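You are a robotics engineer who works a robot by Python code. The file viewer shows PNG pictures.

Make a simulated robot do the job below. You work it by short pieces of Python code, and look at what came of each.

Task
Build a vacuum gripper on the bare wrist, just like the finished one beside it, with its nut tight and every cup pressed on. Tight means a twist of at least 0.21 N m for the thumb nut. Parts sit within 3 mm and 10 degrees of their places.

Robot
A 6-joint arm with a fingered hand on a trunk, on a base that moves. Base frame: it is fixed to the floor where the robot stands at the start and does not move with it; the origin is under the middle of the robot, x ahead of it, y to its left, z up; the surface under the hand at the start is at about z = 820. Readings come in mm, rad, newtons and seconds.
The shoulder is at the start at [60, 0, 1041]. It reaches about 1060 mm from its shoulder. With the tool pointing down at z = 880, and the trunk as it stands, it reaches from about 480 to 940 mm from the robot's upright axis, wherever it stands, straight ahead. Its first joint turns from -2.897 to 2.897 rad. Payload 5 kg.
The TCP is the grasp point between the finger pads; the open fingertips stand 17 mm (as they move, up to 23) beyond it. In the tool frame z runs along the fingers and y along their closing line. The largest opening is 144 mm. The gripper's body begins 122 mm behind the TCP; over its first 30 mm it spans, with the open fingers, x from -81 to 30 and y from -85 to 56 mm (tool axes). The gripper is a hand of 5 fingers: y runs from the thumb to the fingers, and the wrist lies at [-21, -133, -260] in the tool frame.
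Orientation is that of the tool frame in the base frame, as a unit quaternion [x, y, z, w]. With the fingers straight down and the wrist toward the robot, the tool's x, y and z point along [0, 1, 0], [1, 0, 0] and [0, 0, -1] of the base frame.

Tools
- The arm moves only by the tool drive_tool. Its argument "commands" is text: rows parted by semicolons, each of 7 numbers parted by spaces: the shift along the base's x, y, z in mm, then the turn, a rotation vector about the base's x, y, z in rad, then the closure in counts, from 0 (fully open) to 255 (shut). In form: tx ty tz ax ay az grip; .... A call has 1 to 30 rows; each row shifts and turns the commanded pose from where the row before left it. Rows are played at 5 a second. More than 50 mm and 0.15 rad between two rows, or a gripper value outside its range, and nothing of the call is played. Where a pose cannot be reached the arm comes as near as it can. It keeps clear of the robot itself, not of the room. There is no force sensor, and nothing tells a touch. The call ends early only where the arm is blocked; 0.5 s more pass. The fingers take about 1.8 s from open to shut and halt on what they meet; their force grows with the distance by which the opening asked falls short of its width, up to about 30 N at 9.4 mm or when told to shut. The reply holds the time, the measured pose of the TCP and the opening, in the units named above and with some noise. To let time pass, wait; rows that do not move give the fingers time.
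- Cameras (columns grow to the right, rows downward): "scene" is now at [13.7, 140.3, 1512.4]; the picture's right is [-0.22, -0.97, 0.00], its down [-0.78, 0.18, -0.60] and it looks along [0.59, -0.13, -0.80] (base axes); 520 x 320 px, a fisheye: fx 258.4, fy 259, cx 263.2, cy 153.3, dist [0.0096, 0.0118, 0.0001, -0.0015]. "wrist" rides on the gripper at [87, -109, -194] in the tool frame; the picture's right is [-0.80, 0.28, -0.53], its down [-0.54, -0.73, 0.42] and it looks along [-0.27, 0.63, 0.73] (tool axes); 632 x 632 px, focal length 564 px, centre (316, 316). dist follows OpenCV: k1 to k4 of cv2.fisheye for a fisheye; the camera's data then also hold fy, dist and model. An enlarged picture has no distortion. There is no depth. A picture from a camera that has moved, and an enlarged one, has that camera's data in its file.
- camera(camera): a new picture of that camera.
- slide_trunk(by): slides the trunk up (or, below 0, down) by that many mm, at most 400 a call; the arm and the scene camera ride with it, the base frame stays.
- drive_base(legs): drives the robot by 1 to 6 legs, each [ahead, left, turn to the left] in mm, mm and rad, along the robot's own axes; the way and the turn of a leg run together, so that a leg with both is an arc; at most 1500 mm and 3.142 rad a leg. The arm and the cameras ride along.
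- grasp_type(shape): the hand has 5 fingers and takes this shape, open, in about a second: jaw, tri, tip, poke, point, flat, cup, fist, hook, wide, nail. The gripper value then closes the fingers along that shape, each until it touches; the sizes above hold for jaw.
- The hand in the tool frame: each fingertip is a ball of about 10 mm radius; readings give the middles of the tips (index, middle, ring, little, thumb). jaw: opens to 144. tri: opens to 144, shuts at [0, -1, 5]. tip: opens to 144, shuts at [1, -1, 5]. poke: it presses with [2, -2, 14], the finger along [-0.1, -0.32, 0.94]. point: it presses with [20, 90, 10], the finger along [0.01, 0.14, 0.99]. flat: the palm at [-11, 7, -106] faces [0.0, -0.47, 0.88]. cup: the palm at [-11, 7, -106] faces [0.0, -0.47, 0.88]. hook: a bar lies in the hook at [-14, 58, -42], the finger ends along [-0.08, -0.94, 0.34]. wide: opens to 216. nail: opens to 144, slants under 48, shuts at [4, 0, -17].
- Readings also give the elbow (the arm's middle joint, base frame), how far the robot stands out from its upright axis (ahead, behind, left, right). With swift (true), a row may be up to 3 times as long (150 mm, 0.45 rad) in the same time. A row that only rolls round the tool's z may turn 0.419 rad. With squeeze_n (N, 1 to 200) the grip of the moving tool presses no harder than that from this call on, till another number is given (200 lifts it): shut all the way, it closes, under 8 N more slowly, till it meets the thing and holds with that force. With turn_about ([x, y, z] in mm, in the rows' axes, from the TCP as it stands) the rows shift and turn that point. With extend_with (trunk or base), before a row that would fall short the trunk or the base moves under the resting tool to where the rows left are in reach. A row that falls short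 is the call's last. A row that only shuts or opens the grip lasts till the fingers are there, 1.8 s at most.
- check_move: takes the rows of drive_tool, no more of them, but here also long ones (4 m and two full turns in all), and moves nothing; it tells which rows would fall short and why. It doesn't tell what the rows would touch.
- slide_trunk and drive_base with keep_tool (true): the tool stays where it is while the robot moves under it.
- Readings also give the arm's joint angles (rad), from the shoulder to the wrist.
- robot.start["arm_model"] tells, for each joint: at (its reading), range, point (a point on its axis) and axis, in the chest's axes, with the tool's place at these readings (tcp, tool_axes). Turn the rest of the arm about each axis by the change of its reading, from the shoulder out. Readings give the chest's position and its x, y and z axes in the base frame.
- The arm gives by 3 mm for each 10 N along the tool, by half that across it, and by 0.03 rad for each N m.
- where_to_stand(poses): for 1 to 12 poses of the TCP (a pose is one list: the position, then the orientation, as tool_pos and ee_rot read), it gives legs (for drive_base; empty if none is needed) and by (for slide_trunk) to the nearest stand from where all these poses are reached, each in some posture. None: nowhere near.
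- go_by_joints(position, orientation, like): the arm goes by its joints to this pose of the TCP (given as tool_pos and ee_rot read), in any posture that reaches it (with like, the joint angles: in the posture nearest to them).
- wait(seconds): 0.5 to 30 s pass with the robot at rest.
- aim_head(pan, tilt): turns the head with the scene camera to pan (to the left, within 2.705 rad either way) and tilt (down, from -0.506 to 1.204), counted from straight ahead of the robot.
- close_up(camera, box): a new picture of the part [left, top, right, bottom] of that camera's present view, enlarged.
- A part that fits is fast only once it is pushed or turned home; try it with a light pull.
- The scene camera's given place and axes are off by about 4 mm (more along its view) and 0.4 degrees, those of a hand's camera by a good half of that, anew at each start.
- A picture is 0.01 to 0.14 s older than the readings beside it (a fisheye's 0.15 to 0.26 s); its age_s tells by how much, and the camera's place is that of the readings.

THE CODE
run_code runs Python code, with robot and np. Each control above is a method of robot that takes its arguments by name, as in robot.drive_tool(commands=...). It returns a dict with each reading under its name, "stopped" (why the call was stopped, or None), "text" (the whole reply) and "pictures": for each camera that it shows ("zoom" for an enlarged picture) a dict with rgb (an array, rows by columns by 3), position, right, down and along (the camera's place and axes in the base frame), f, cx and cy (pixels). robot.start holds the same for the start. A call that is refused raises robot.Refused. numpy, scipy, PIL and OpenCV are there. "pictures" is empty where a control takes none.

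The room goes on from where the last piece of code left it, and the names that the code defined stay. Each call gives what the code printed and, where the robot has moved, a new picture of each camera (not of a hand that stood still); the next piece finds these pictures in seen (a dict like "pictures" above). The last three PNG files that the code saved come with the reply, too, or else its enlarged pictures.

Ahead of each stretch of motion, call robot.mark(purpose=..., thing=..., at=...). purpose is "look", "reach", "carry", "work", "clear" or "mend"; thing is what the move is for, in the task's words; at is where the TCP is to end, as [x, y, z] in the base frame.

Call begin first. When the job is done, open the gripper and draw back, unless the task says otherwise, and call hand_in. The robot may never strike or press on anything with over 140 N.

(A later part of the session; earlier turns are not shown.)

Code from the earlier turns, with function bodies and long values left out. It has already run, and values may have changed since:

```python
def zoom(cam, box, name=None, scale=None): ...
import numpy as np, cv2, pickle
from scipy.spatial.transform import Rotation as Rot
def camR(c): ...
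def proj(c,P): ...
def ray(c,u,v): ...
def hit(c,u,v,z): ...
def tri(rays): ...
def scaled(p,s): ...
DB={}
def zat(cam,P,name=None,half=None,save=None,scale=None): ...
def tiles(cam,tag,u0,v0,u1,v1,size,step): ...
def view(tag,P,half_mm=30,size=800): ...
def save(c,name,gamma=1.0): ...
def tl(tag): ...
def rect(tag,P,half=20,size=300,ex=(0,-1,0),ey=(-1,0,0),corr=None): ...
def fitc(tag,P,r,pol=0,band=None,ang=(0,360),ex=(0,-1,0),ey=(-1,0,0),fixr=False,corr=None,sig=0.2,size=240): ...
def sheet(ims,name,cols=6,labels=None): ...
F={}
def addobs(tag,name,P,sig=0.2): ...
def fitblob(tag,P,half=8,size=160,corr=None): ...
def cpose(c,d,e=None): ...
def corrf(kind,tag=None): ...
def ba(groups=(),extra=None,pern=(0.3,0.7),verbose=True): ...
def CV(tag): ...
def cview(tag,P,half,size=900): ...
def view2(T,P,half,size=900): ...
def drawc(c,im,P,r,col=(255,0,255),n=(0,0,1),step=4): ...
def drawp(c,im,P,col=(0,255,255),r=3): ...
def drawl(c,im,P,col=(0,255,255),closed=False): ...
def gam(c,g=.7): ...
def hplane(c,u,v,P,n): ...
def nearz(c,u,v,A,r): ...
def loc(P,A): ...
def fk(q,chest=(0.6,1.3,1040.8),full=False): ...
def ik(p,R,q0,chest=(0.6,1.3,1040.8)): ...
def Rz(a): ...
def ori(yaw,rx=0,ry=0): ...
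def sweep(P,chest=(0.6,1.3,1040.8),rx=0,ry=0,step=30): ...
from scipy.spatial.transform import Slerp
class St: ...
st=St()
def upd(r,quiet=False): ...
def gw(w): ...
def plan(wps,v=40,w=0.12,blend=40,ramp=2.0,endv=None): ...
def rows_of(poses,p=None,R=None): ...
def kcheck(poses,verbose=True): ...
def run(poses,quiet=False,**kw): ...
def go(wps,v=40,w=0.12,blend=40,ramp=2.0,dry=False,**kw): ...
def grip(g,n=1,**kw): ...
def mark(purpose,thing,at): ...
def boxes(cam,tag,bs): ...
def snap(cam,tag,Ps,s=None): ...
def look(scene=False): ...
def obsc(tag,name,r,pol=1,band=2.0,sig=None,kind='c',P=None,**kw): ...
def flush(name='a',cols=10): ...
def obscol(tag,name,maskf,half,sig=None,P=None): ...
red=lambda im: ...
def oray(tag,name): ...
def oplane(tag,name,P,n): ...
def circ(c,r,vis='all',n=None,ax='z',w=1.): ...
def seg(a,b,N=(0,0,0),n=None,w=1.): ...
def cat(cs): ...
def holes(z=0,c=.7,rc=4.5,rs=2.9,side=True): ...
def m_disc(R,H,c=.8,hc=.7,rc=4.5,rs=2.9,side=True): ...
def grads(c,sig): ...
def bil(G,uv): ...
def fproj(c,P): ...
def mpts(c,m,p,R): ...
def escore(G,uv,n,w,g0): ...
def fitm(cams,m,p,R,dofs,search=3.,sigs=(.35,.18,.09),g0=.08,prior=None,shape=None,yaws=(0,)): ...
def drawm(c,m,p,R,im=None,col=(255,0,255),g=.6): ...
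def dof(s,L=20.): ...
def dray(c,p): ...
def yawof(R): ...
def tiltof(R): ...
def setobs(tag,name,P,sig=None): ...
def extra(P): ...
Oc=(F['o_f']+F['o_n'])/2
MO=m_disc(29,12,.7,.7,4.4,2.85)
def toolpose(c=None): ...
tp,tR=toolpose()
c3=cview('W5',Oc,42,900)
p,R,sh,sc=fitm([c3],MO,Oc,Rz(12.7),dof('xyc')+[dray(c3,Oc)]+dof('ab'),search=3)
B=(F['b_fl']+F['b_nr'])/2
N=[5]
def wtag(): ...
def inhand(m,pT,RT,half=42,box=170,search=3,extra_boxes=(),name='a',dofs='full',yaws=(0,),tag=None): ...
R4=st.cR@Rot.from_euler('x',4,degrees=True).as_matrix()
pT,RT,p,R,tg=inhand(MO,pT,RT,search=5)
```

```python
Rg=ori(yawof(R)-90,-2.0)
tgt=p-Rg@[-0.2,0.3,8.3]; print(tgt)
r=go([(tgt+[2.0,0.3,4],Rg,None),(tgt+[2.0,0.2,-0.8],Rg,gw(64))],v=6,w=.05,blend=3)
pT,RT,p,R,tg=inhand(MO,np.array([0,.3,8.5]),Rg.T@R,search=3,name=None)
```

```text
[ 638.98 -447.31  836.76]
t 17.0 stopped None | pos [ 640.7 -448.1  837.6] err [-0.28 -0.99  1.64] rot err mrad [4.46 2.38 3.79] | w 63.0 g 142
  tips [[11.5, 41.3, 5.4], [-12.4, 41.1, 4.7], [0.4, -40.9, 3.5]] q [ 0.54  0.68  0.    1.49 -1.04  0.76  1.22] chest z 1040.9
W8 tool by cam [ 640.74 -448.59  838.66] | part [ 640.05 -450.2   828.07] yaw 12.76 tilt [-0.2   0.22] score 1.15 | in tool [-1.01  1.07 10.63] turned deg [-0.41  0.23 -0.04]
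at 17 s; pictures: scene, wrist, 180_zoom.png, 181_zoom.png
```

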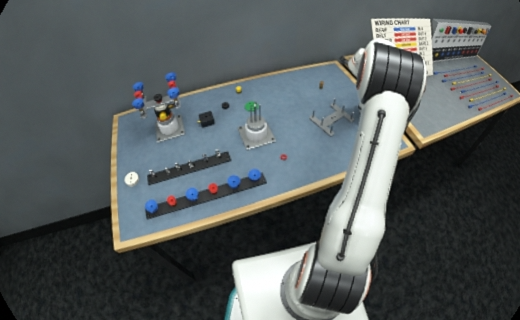

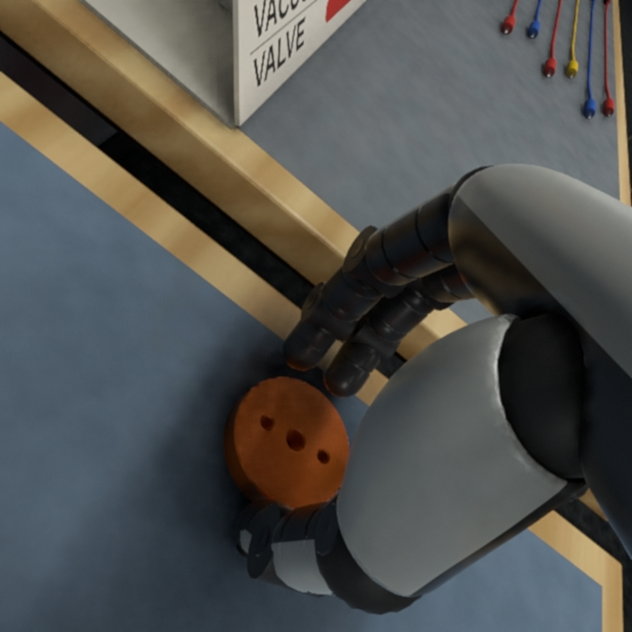

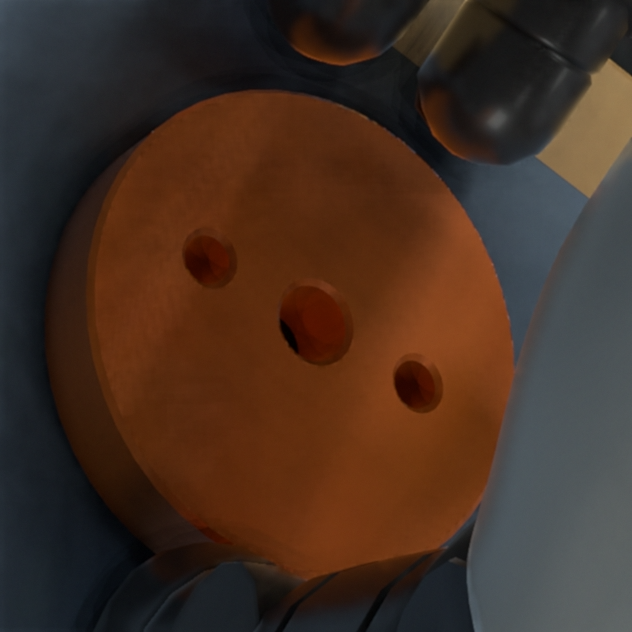

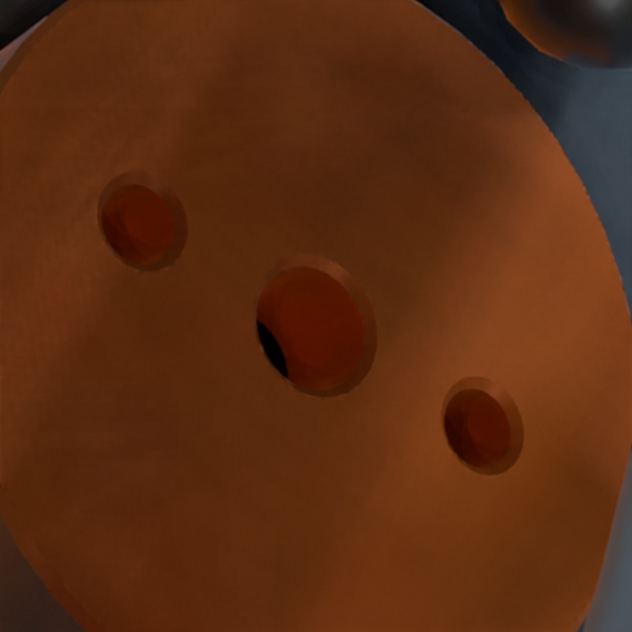

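```python
r=run([(st.cp+[0,0,0.8],st.cR,st.g),(st.cp+[0,0,0.8],st.cR,255)],squeeze_n=6)
pT,RT,p,R,tg=inhand(MO,pT,RT,search=3,name='a')
```

```text
t 18.7 stopped None | pos [ 640.4 -447.6  837.6] err [-0.58 -0.49  0.84] rot err mrad [2.26 4.15 3.75] | w 51.2 g 255
  tips [[12.8, 33.0, 5.3], [-13.3, 33.6, 5.5], [-0.1, -39.4, 3.1]] q [ 0.54  0.68  0.    1.49 -1.04  0.76  1.22] chest z 1040.9
W9 tool by cam [ 640.46 -448.02  838.57] | part [ 639.74 -448.86  827.85] yaw 12.31 tilt [ 0.14 -0.06] score 1.07 | in tool [-0.86  0.33 10.73] turned deg [ 0.3  -0.28  0.44]
at 19 s; pictures: scene, wrist, a.png
```

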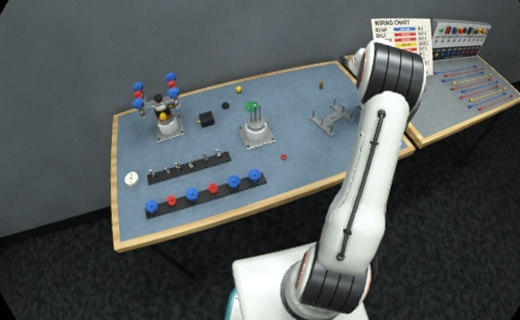

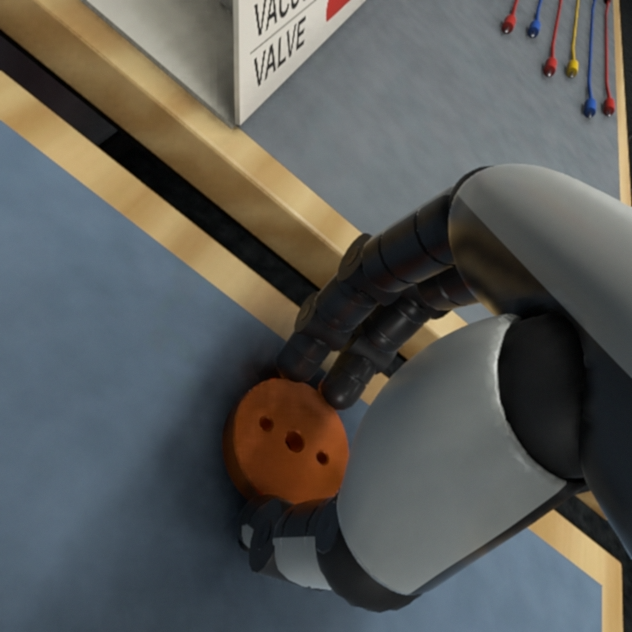

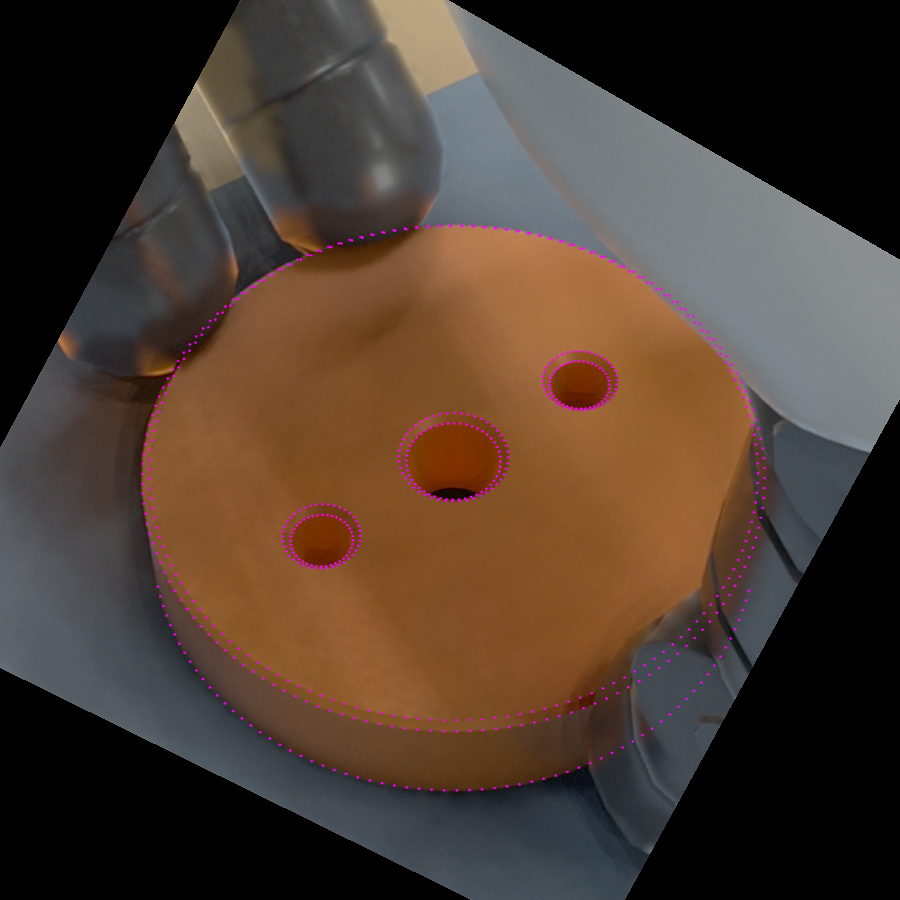

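```python
mark('carry','orange adapter disc',[B[0],B[1],910])
r=go([(st.cp+[0,0,20],None,None)],v=7)
pT,RT,p,R,tg=inhand(MO,pT,RT,search=5,name='a')
```

```text
t 20.2 stopped None | pos [ 640.2 -449.1  857.6] err [-0.78 -1.99  0.84] rot err mrad [ 0.5   1.87 -0.19] | w 43.4 g 255
  tips [[11.9, 28.1, 4.9], [-11.8, 33.6, 5.9], [-1.0, -34.7, 3.5]] q [ 0.54  0.65  0.    1.48 -1.02  0.79  1.17] chest z 1040.8
W10 tool by cam [ 640.53 -448.6   856.74] | part [ 641.22 -453.08  841.85] yaw 12.48 tilt [ 5.9  -7.51] score 1.11 | in tool [-0.29  4.02 15.04] turned deg [ 8.71 -4.01 -0.06]
at 20 s; pictures: scene, wrist, a.png
```

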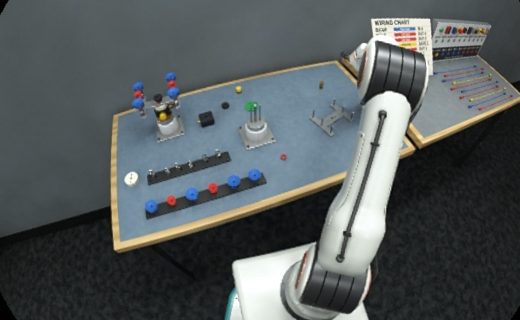

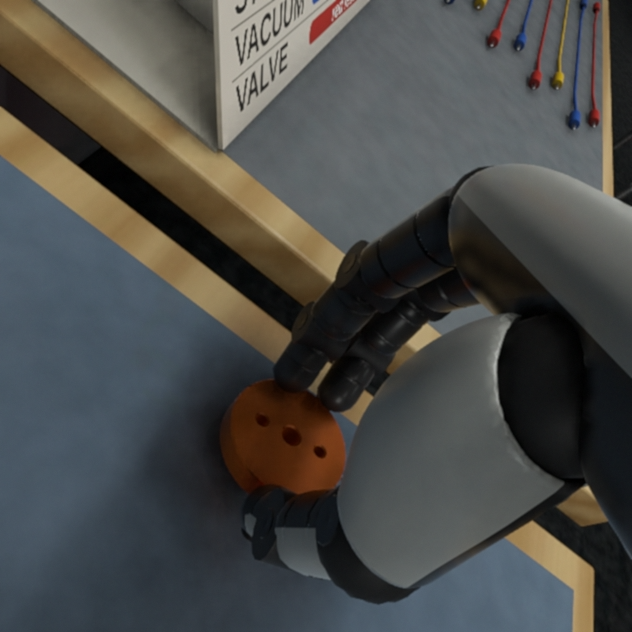

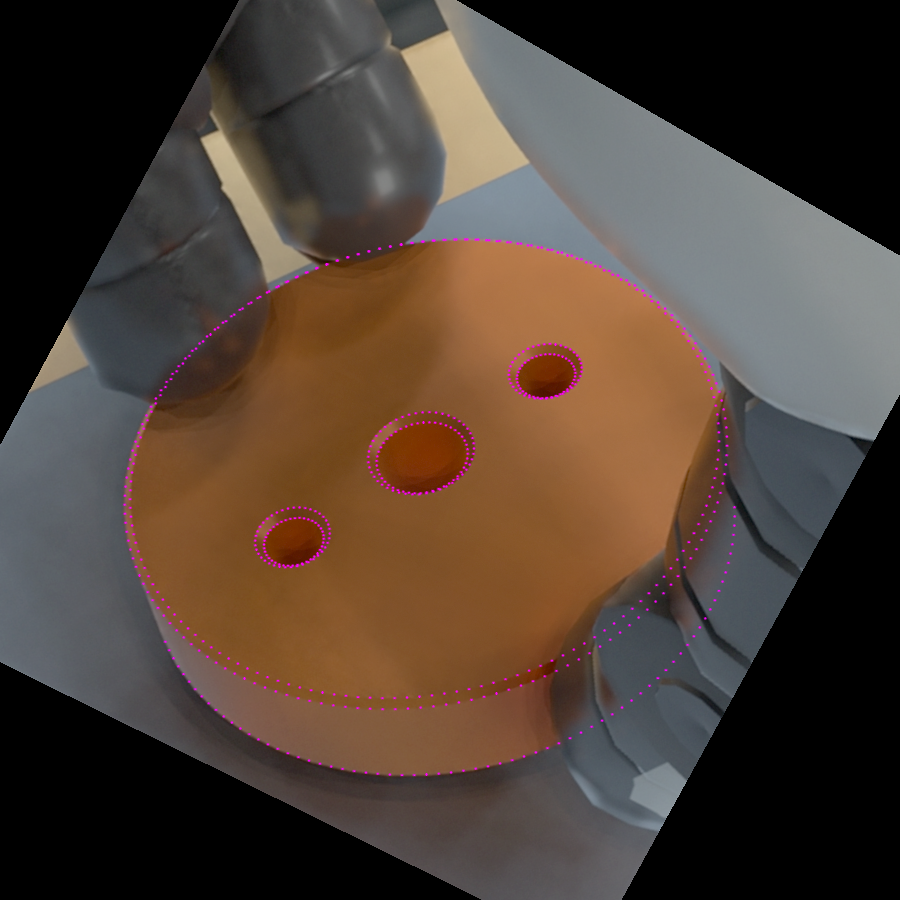

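```python
mark('mend','orange adapter disc',[641,-451,830])
r=go([(st.cp+[0,0,-10],None,None)],v=7)
r=grip(gw(66))
r=robot.grasp_type(shape='nail'); st.g=0; upd(r); print(r['fingertips'])
r=grip(gw(60)); print(r['fingertips'])
tg=wtag(); boxes('wrist',tg,[(290,440,240),(300,350,130),(270,520,130)])
save(scaled(DB[tg][0],1.5),'a',.6)
```

```text
t 21.1 stopped None | pos [ 640.8 -448.9  847.9] err [-0.18 -1.79  1.14] rot err mrad [0.27 3.93 3.75] | w 42.6 g 255
  tips [[11.8, 27.1, 6.3], [-11.3, 31.4, 6.7], [-1.0, -34.7, 3.5]] q [ 0.54  0.67  0.    1.48 -1.03  0.78  1.2 ] chest z 1040.9
t 22.5 stopped None | pos [ 640.7 -448.8  848.2] err [-0.28 -1.69  1.44] rot err mrad [0.27 3.93 3.75] | w 66.2 g 138
  tips [[12.3, 43.1, 5.3], [-12.2, 43.0, 6.1], [0.4, -44.4, 4.1]] q [ 0.54  0.67  0.    1.48 -1.03  0.78  1.2 ] chest z 1040.9
t 23.4 stopped None | pos [ 640.7 -448.8  848.2] err [-0.28 -1.69  1.44] rot err mrad [0.27 3.93 3.75] | w 136.7 g 0
  tips [[-0.3, 80.6, 3.4], [-11.3, -5.0, -61.8], [0.0, -83.3, 3.0]] q [ 0.54  0.67  0.    1.48 -1.03  0.78  1.2 ] chest z 1040.9
[[-0.3, 80.6, 3.4], [-11.3, -5.0, -61.8], [-34.8, -9.5, -79.0], [-52.2, -11.3, -88.3], [0.0, -83.3, 3.0]]
t 25.4 stopped None | pos [ 640.7 -448.8  848.2] err [-0.28 -1.69  1.44] rot err mrad [0.27 3.93 3.75] | w 62.6 g 149
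  tips [[-0.7, 37.6, -4.8], [-12.0, -4.9, -67.5], [0.8, -39.7, -3.6]] q [ 0.54  0.67  0.    1.48 -1.03  0.78  1.2 ] chest z 1040.9
[[-0.7, 37.6, -4.8], [-12.0, -4.9, -67.5], [-34.8, -9.5, -79.0], [-52.2, -11.3, -88.3], [0.8, -39.7, -3.6]]
at 25 s; pictures: scene, wrist, a.png
```

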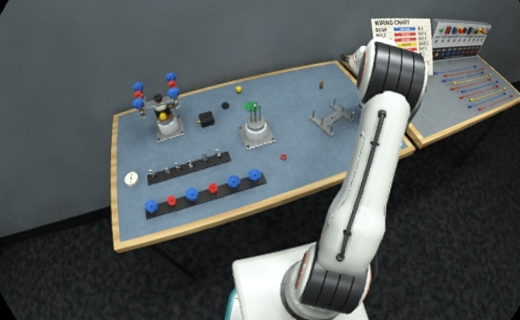

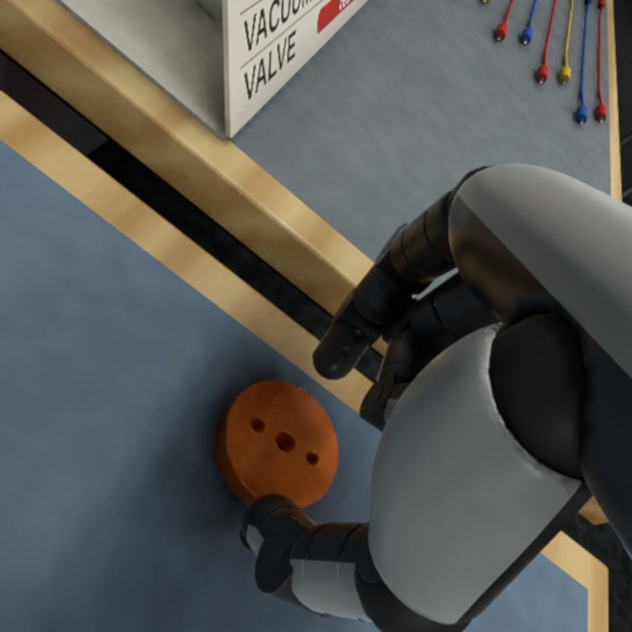

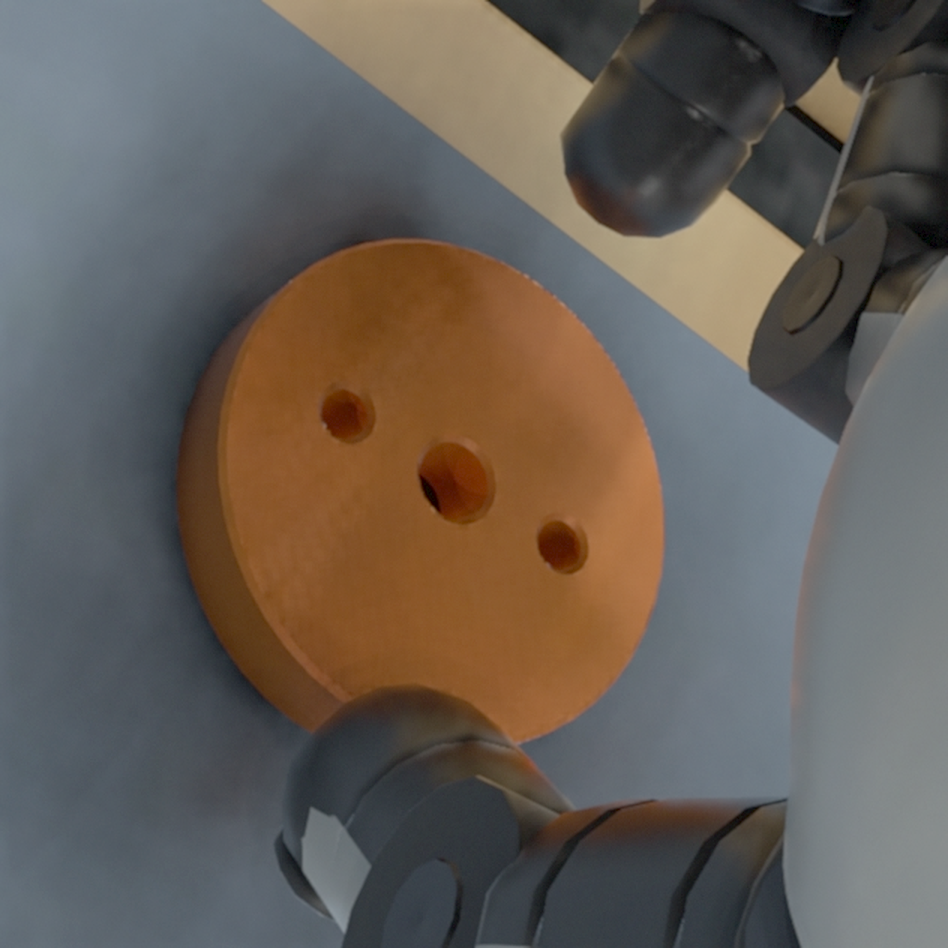

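```python
def toolcam(c):
    q=corrf('W')(c); tp,tR=toolpose(c); o=dict(q); o.pop('_R',None)
    o['position']=tR.T@(q['position']-tp); o['right'],o['down'],o['along']=(tR.T@camR(q)).T; return o
def sideview(T,x,yc,zc,half,size=600,tips=None):
    im=gam(rect([toolcam(c) for c in T],[x,yc,zc],half,size,ex=(0,1,0),ey=(0,0,1)),.5); s=size/2/half
    for y in range(-100,101,10):
        u=int((y-yc)*s+size/2); cv2.line(im,(u,0),(u,8),(255,255,0)); cv2.putText(im,str(y),(u-10,20),0,.35,(255,255,0))
    for z in range(-100,101,10):
        v=int((z-zc)*s+size/2); cv2.line(im,(0,v),(8,v),(255,255,0)); cv2.putText(im,str(z),(10,v+4),0,.35,(255,255,0))
    if tips is not None:
        for t in tips: cv2.circle(im,(int((t[1]-yc)*s+size/2),int((t[2]-zc)*s+size/2)),3,(0,255,255),1)
    return im
boxes('wrist',tg,[(370,290,150),(290,560,140)])
i1=sideview(DB[tg],9,0,-15,70,900,st.tips[[0,4]])
i2=sideview(DB['W2'],11,0,-15,70,900,np.array([[12.4,51.9,5.2],[-0.1,-53.8,4.1]]))
sheet([i1,i2],'a')
pT,RT,p,R,_=inhand(MO,np.array([0,2,20.]),Rg.T@Rz(12.5),search=5,name=None,tag=tg)
```

```text
W11 tool by cam [ 640.05 -450.29  847.69] | part [ 640.32 -453.32  828.5 ] yaw 12.26 tilt [0.02 0.03] score 1.13 | in tool [-0.34  2.37 19.28] turned deg [-0.07  0.13  0.37]
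at 25 s; pictures: a.png
```

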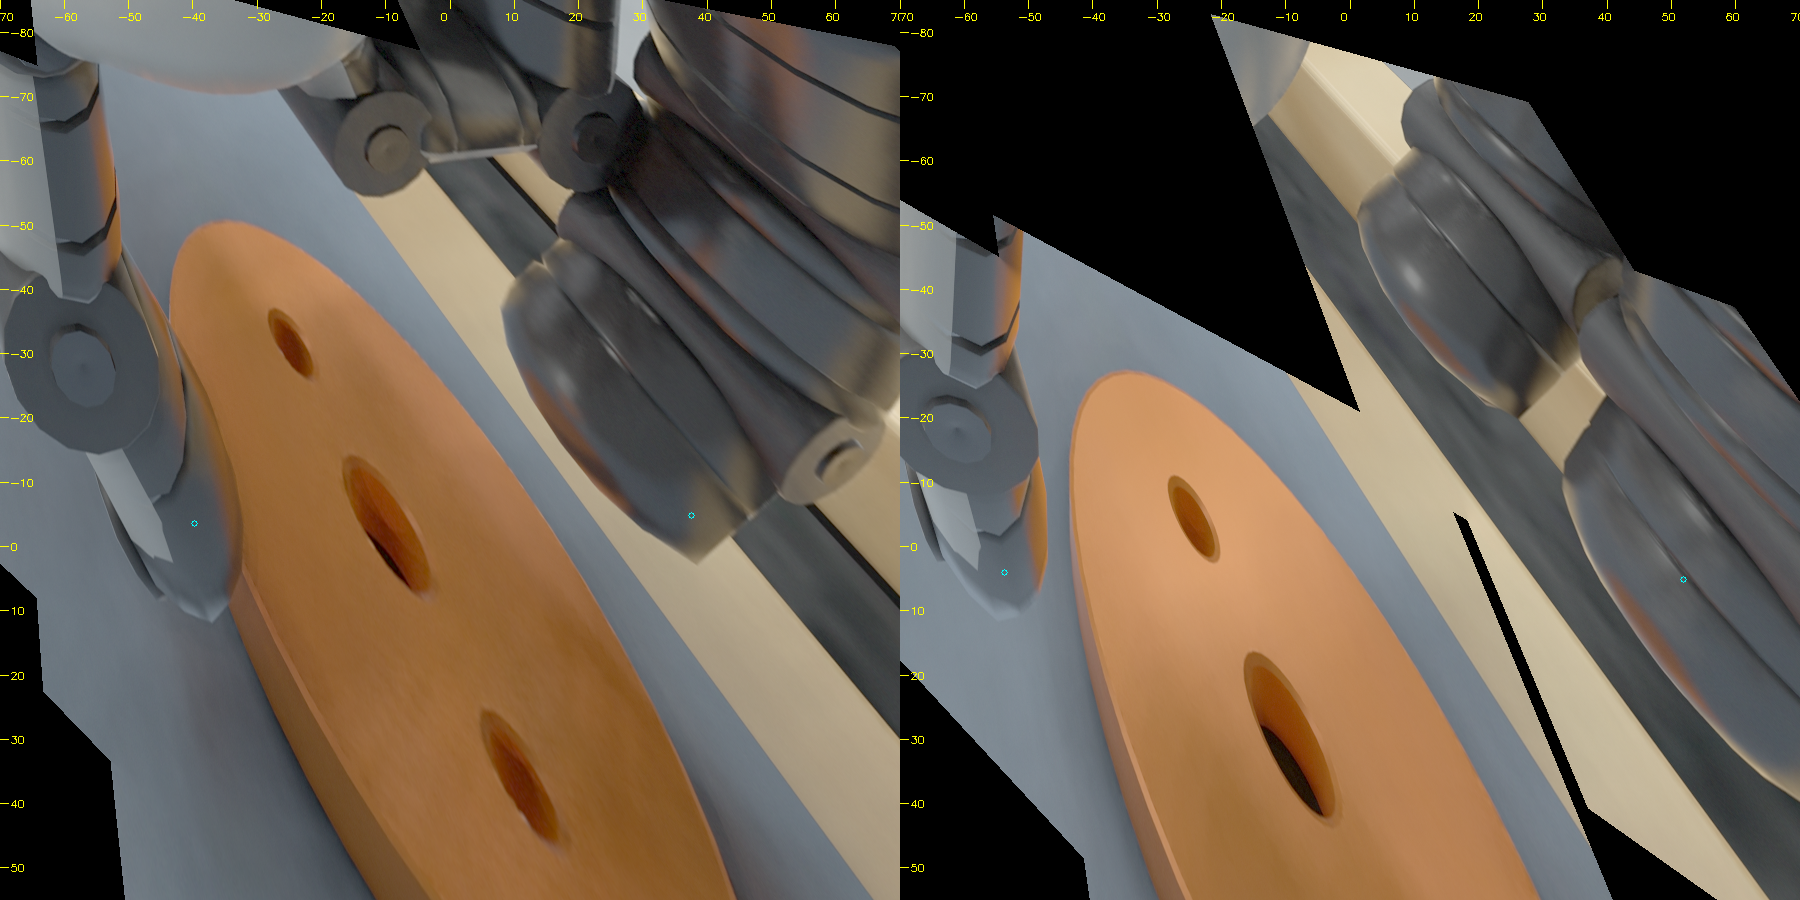

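```python
def coff():
    tp,tR=toolpose(); return st.cp-tp
Rg=ori(12.3-45,0,15)
Od=p.copy()
tgt=np.array([Od[0],Od[1],834.5])-Rg@[0,-0.8,2]; print(tgt)
off=np.array([1.2,1.0,-1.0])
r=go([(tgt+off+[0,0,12],Rg,gw(68)),(tgt+off,None,None)],v=7,w=.13,blend=4,squeeze_n=200)
print(r['fingertips'])
pT,RT,p,R,tg=inhand(MO,Rg.T@(Od-tgt),Rg.T@R,search=4,name='a',box=220,half=50)
```

```text
[ 640.72 -454.19  836.43]
t 28.0 stopped None | pos [ 640.8 -454.8  836.5] err [-1.12 -1.61  1.07] rot err mrad [ 2.99  0.59 -0.3 ] | w 67.0 g 135
  tips [[0.2, 44.6, 2.6], [-12.0, -4.9, -67.5], [0.2, -43.8, 1.6]] q [ 0.83  0.71  0.    1.46  0.65  0.59 -0.94] chest z 1040.9
[[0.2, 44.6, 2.6], [-12.0, -4.9, -67.5], [-35.5, -10.2, -77.4], [-51.5, -10.9, -87.5], [0.2, -43.8, 1.6]]
W12 tool by cam [ 642.31 -454.78  835.82] | part [ 643.97 -450.53  827.4 ] yaw 12.11 tilt [-0.09  0.27] score 1.27 | in tool [ 2.14 -0.86  9.29] turned deg [-0.45 -0.12  0.18]
at 28 s; pictures: scene, wrist, a.png
```

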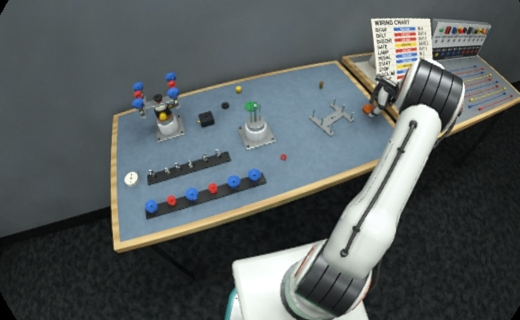

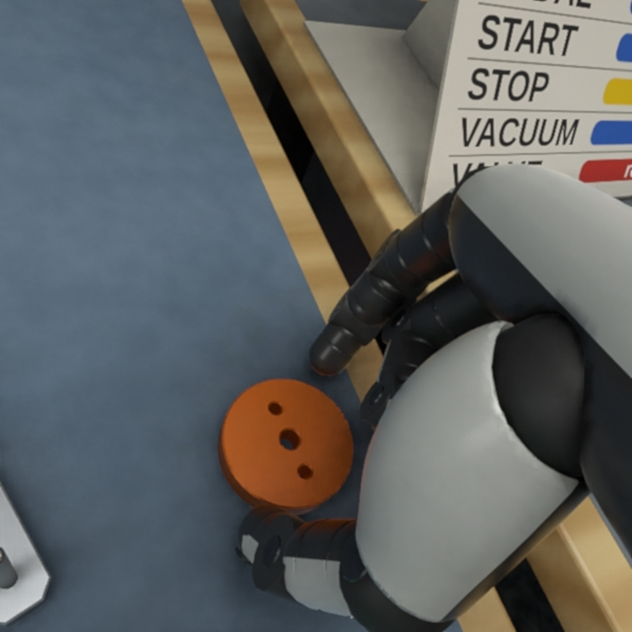

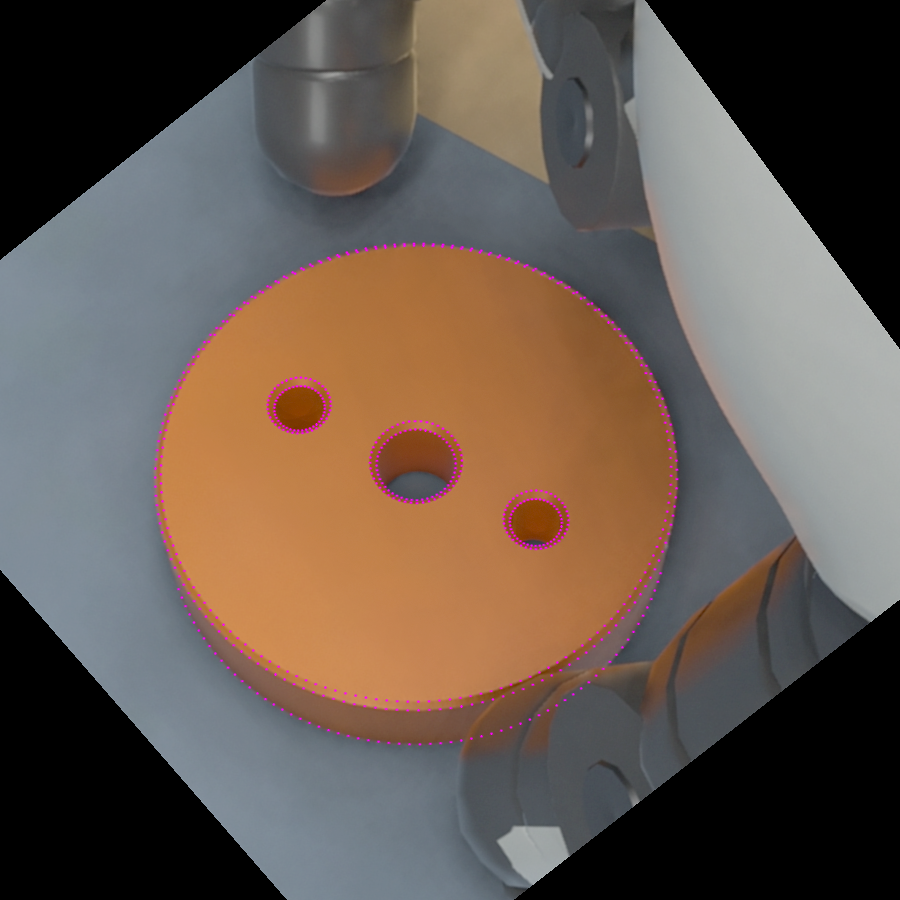

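```python
hx=Rz(-32.7)@np.array([0,1.,0]); hy=Rz(-32.7)@np.array([1.,0,0])
p1=st.cp+2.6*hx-0.6*hy
r=run([(p1+[0,0,-1.5],st.cR,st.g),(p1+[0,0,-4.5],st.cR,gw(62.5)),(p1+[0,0,-6.5],st.cR,gw(62.5))])
print(r['fingertips'])
pT,RT,p,R,tg=inhand(MO,pT-Rg.T@(2.6*hx+[0,0,-6.5]),RT,search=4,name='a',box=220,half=50)
look(True); snap('scene','S2',[Od+[0,0,20]])
save(cview('S2',Od+[0,0,20],80,900),'b',.6)
```

```text
t 29.1 stopped None | pos [ 641.2 -452.7  830.4] err [-1.62 -2.02  1.47] rot err mrad [ 2.99  0.59 -0.3 ] | w 63.1 g 144
  tips [[0.2, 39.0, -2.2], [-12.0, -5.3, -68.0], [-0.1, -42.0, -3.1]] q [ 0.82  0.72  0.    1.47  0.67  0.58 -0.95] chest z 1040.9
[[0.2, 39.0, -2.2], [-12.0, -5.3, -68.0], [-36.7, -10.0, -78.0], [-51.5, -10.9, -87.5], [-0.1, -42.0, -3.1]]
W13 tool by cam [ 642.86 -452.29  830.53] | part [ 644.25 -451.23  827.75] yaw 12.15 tilt [-0.22 -0.03] score 1.26 | in tool [0.86 0.6  3.11] turned deg [ 0.06  0.11 -0.14]
at 29 s; pictures: scene, wrist, a.png, b.png
```

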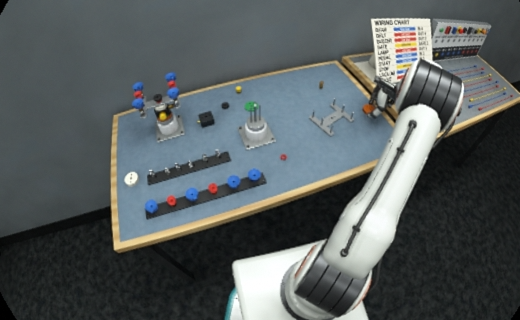

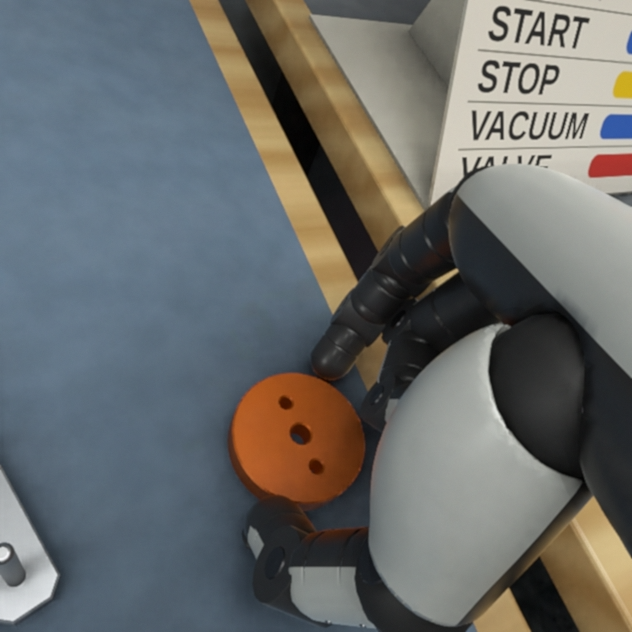

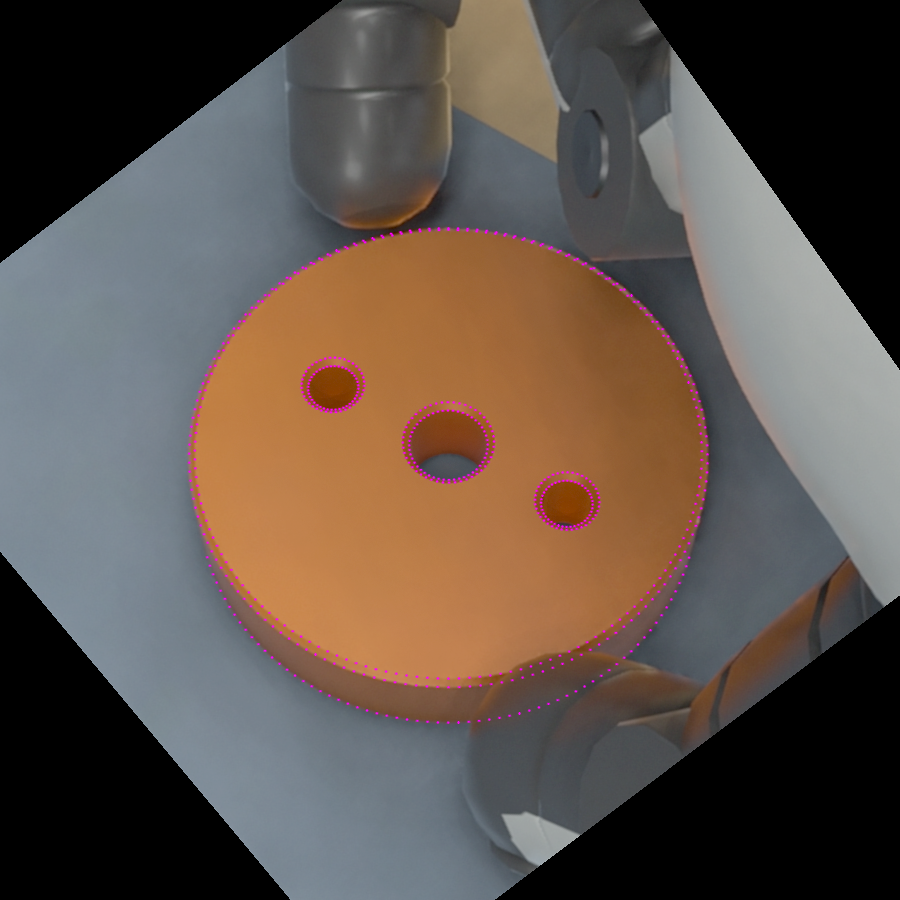

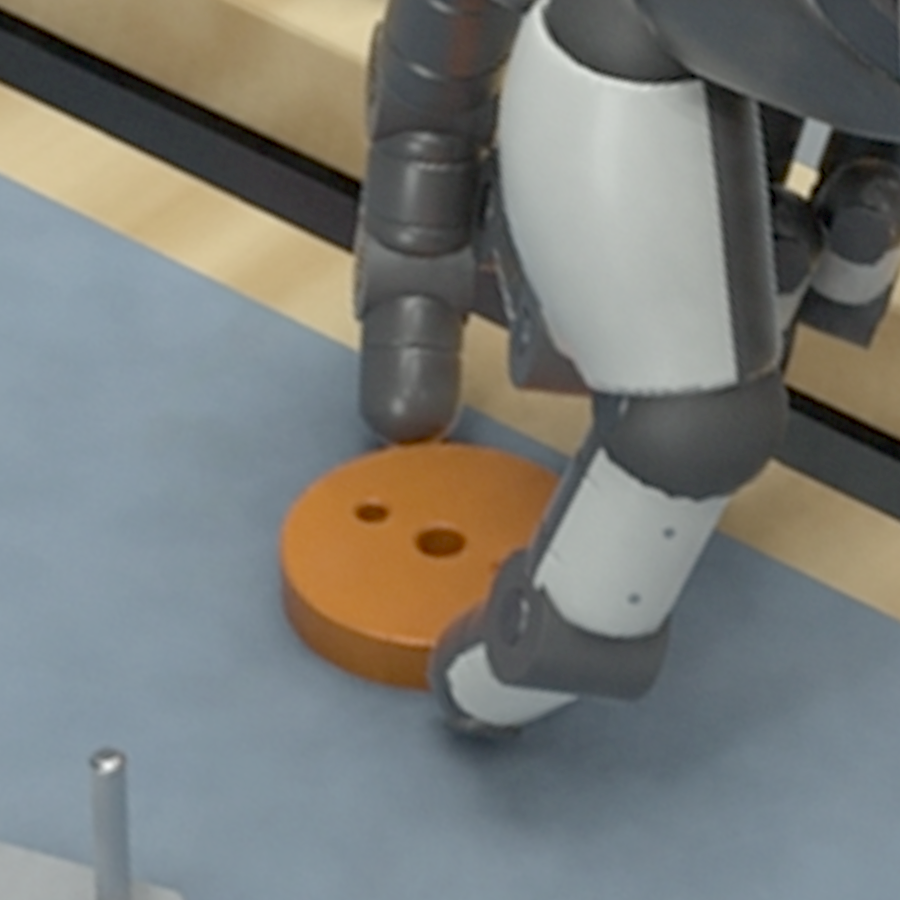

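```python
p1=st.cp+1.2*hy+0.8*hx
r=run([(p1+[0,0,-2],st.cR,st.g),(p1+[0,0,-5],st.cR,255),(p1+[0,0,-5],st.cR,255)],squeeze_n=6)
print(r['fingertips'])
pT,RT,p,R,tg=inhand(MO,pT-[0,1,4],RT,search=4,name='a',box=220,half=50)
look(True); snap('scene','S3',[Od+[0,0,20]])
save(cview('S3',Od+[0,0,10],60,900),'b',.6)
```

```text
t 30.2 stopped None | pos [ 641.4 -453.5  824.4] err [-2.86 -2.84  0.47] rot err mrad [ 2.99  0.59 -0.3 ] | w 52.3 g 255
  tips [[1.0, 35.3, -12.3], [-11.5, -5.8, -71.0], [0.5, -37.5, -11.5]] q [ 0.82  0.73  0.    1.47  0.69  0.57 -0.97] chest z 1040.9
[[1.0, 35.3, -12.3], [-11.5, -5.8, -71.0], [-34.9, -10.3, -81.8], [-52.1, -10.7, -90.9], [0.5, -37.5, -11.5]]
W14 tool by cam [ 642.85 -452.1   825.37] | part [ 644.71 -451.01  828.19] yaw 12.37 tilt [-0.31  0.18] score 1.14 | in tool [ 2.6   0.97 -2.22] turned deg [-0.15 -0.04 -0.16]
at 30 s; pictures: scene, wrist, a.png, b.png
```

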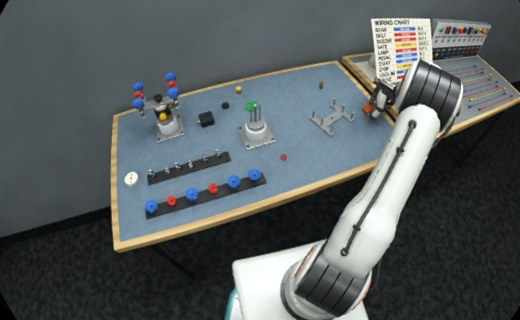

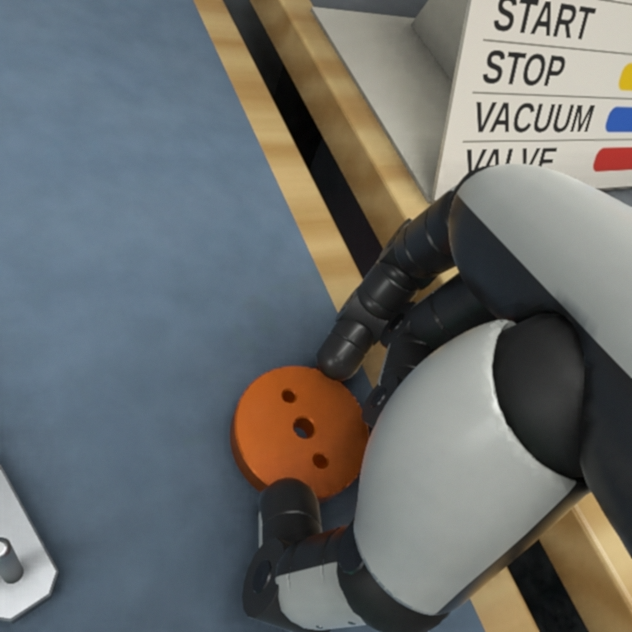

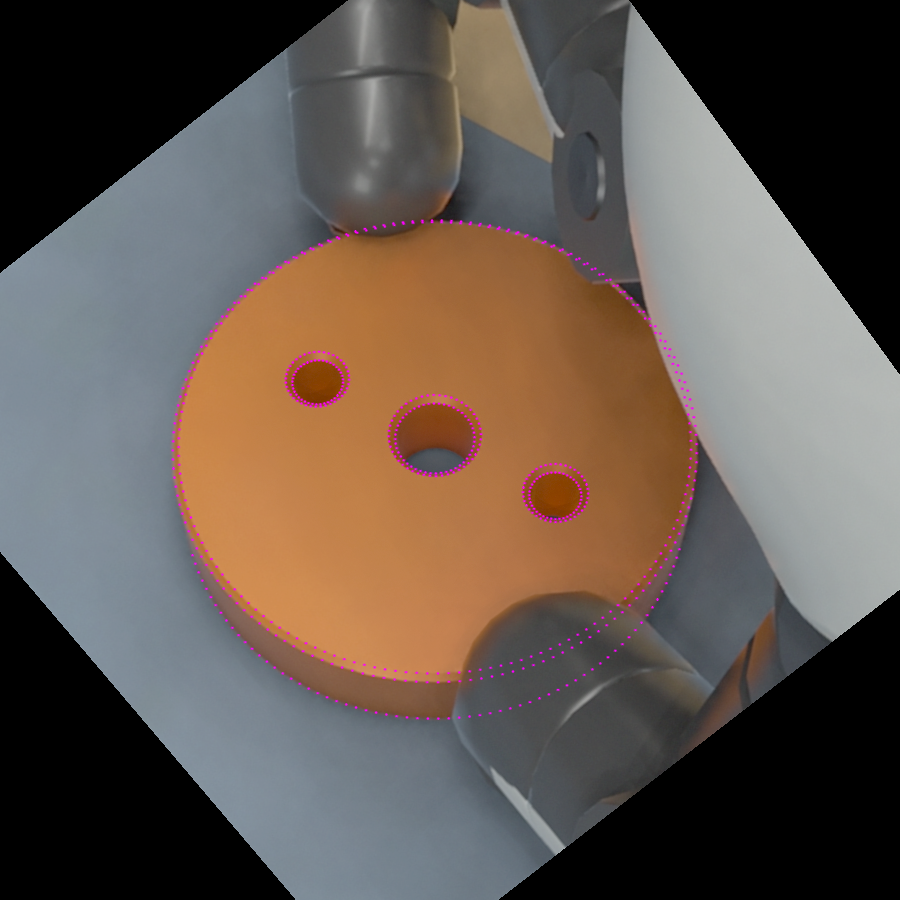

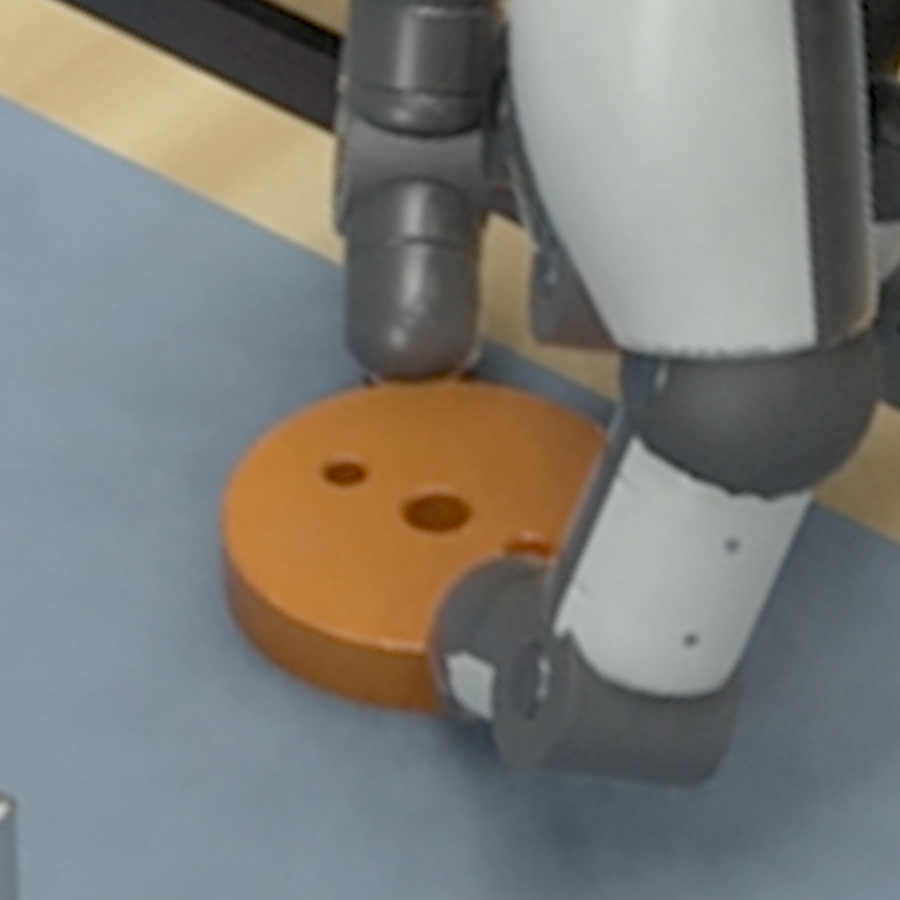

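```python
mark('carry','orange adapter disc',[B[0],B[1],910])
r=go([(st.cp+[0,0,22],None,None)],v=7)
pT,RT,p,R,tg=inhand(MO,pT,RT,search=5,name='a',box=220,half=50)
```

```text
t 31.7 stopped None | pos [ 641.7 -451.5  846.2] err [-2.56 -0.84  0.27] rot err mrad [ 2.99  0.59 -0.3 ] | w 50.3 g 255
  tips [[1.6, 34.0, -14.0], [-12.5, -3.9, -83.6], [1.2, -34.8, -15.2]] q [ 0.82  0.69  0.    1.46  0.63  0.6  -0.92] chest z 1040.9
W15 tool by cam [ 643.79 -452.18  846.48] | part [ 646.53 -451.38  848.59] yaw 11.64 tilt [ 0.51 -0.49] score 1.13 | in tool [ 2.63  1.86 -1.48] turned deg [0.87 0.08 0.86]
at 32 s; pictures: scene, wrist, a.png
```

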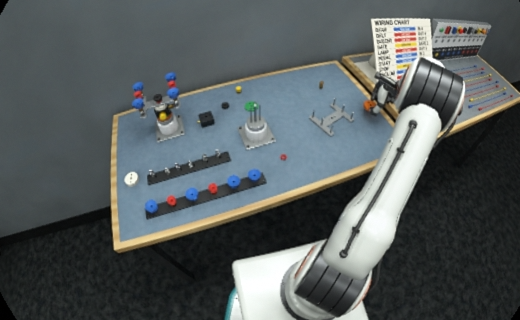

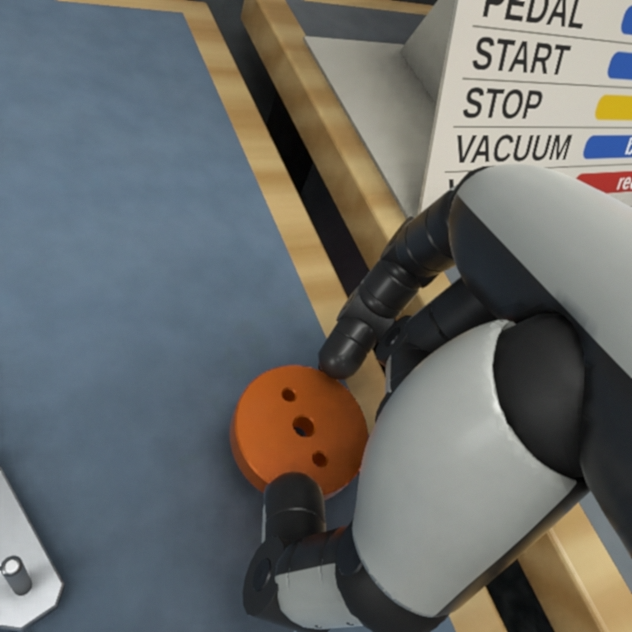

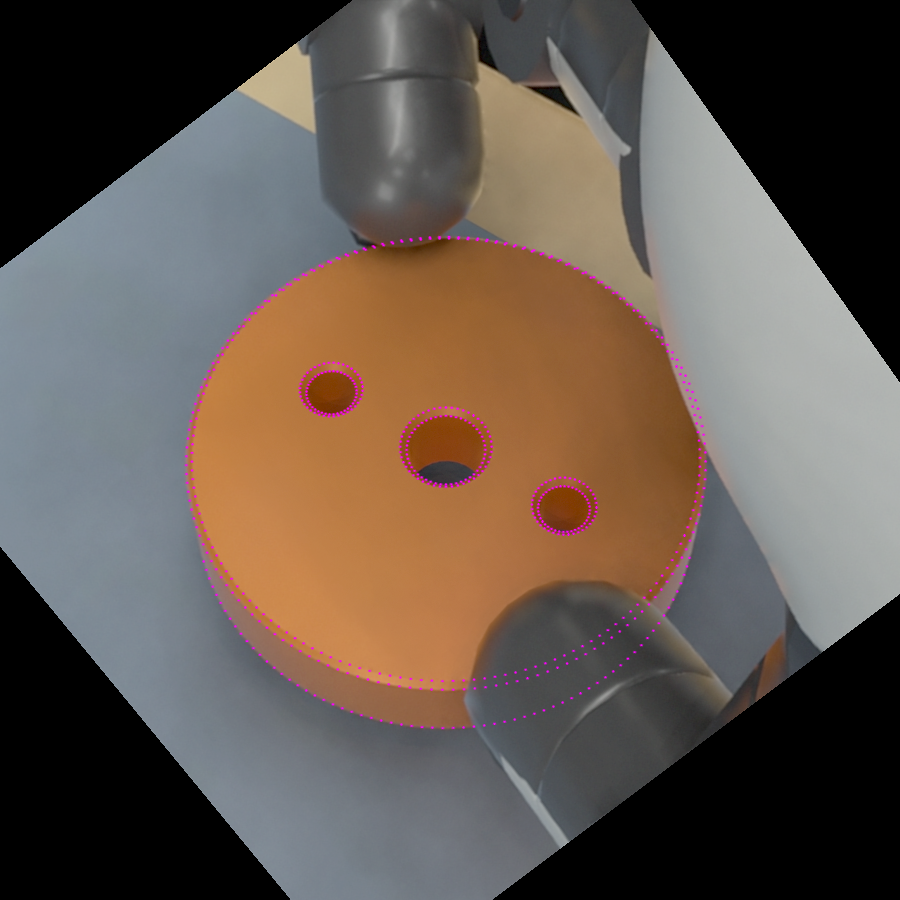

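```python
def tool_for(pW,RW,pT,RT):
    R=RW@RT.T; return np.array(pW,float)-R@pT,R
yawB=7.03
tpos,tRot=tool_for([B[0],B[1],996],Rz(yawB+90),pT,RT); print(tpos,Rot.from_matrix(tRot@ori(52,0,15).T).as_rotvec())
Rm=Slerp([0,1],Rot.from_matrix([st.cR,tRot]))
wp=[([640,-420,940],Rm(.1).as_matrix(),None),([620,-120,1010],Rm(.8).as_matrix(),None),(tpos+[0,0,0],tRot,None)]
go(wp,v=30,w=.1,blend=90,ramp=3,dry=True)
r=go(wp,v=30,w=.1,blend=90,ramp=3)
pT,RT,p,R,tg=inhand(MO,pT,RT,search=3,name='a',box=220,half=50)
```

```text
[616.03  24.62 993.87] [ 0.01 -0.01  0.01]
rows 22 min joint margin 0.98 max dq 0.09 unreached 0 end q [ 0.24  0.37  0.    1.59  0.33  1.45 -1.77]
every row is in reach
fingertips at the last pose, as now bent (base frame): [[636.0, 49.0, 1009.0], [638.0, -1.0, 1072.0], [657.0, -17.0, 1076.0], [671.0, -31.0, 1078.0], [596.0, -7.0, 1009.0]]
t 37.1 stopped None | pos [615.7  24.1 995.8] err [-0.33 -0.52  1.93] rot err mrad [5.66 3.94 0.25] | w 50.3 g 255
  tips [[1.6, 34.0, -14.0], [-12.5, -3.9, -83.6], [1.2, -34.8, -15.2]] q [ 0.25  0.37  0.    1.58  0.33  1.47 -1.78] chest z 1040.4
W16 tool by cam [614.31  24.08 994.89] | part [613.6   27.12 996.9 ] yaw 97.19 tilt [ 0.27 -0.34] score 1.15 | in tool [ 2.84  2.02 -1.29] turned deg [-0.09  0.23 -0.05]
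at 37 s; pictures: scene, wrist, a.png
```

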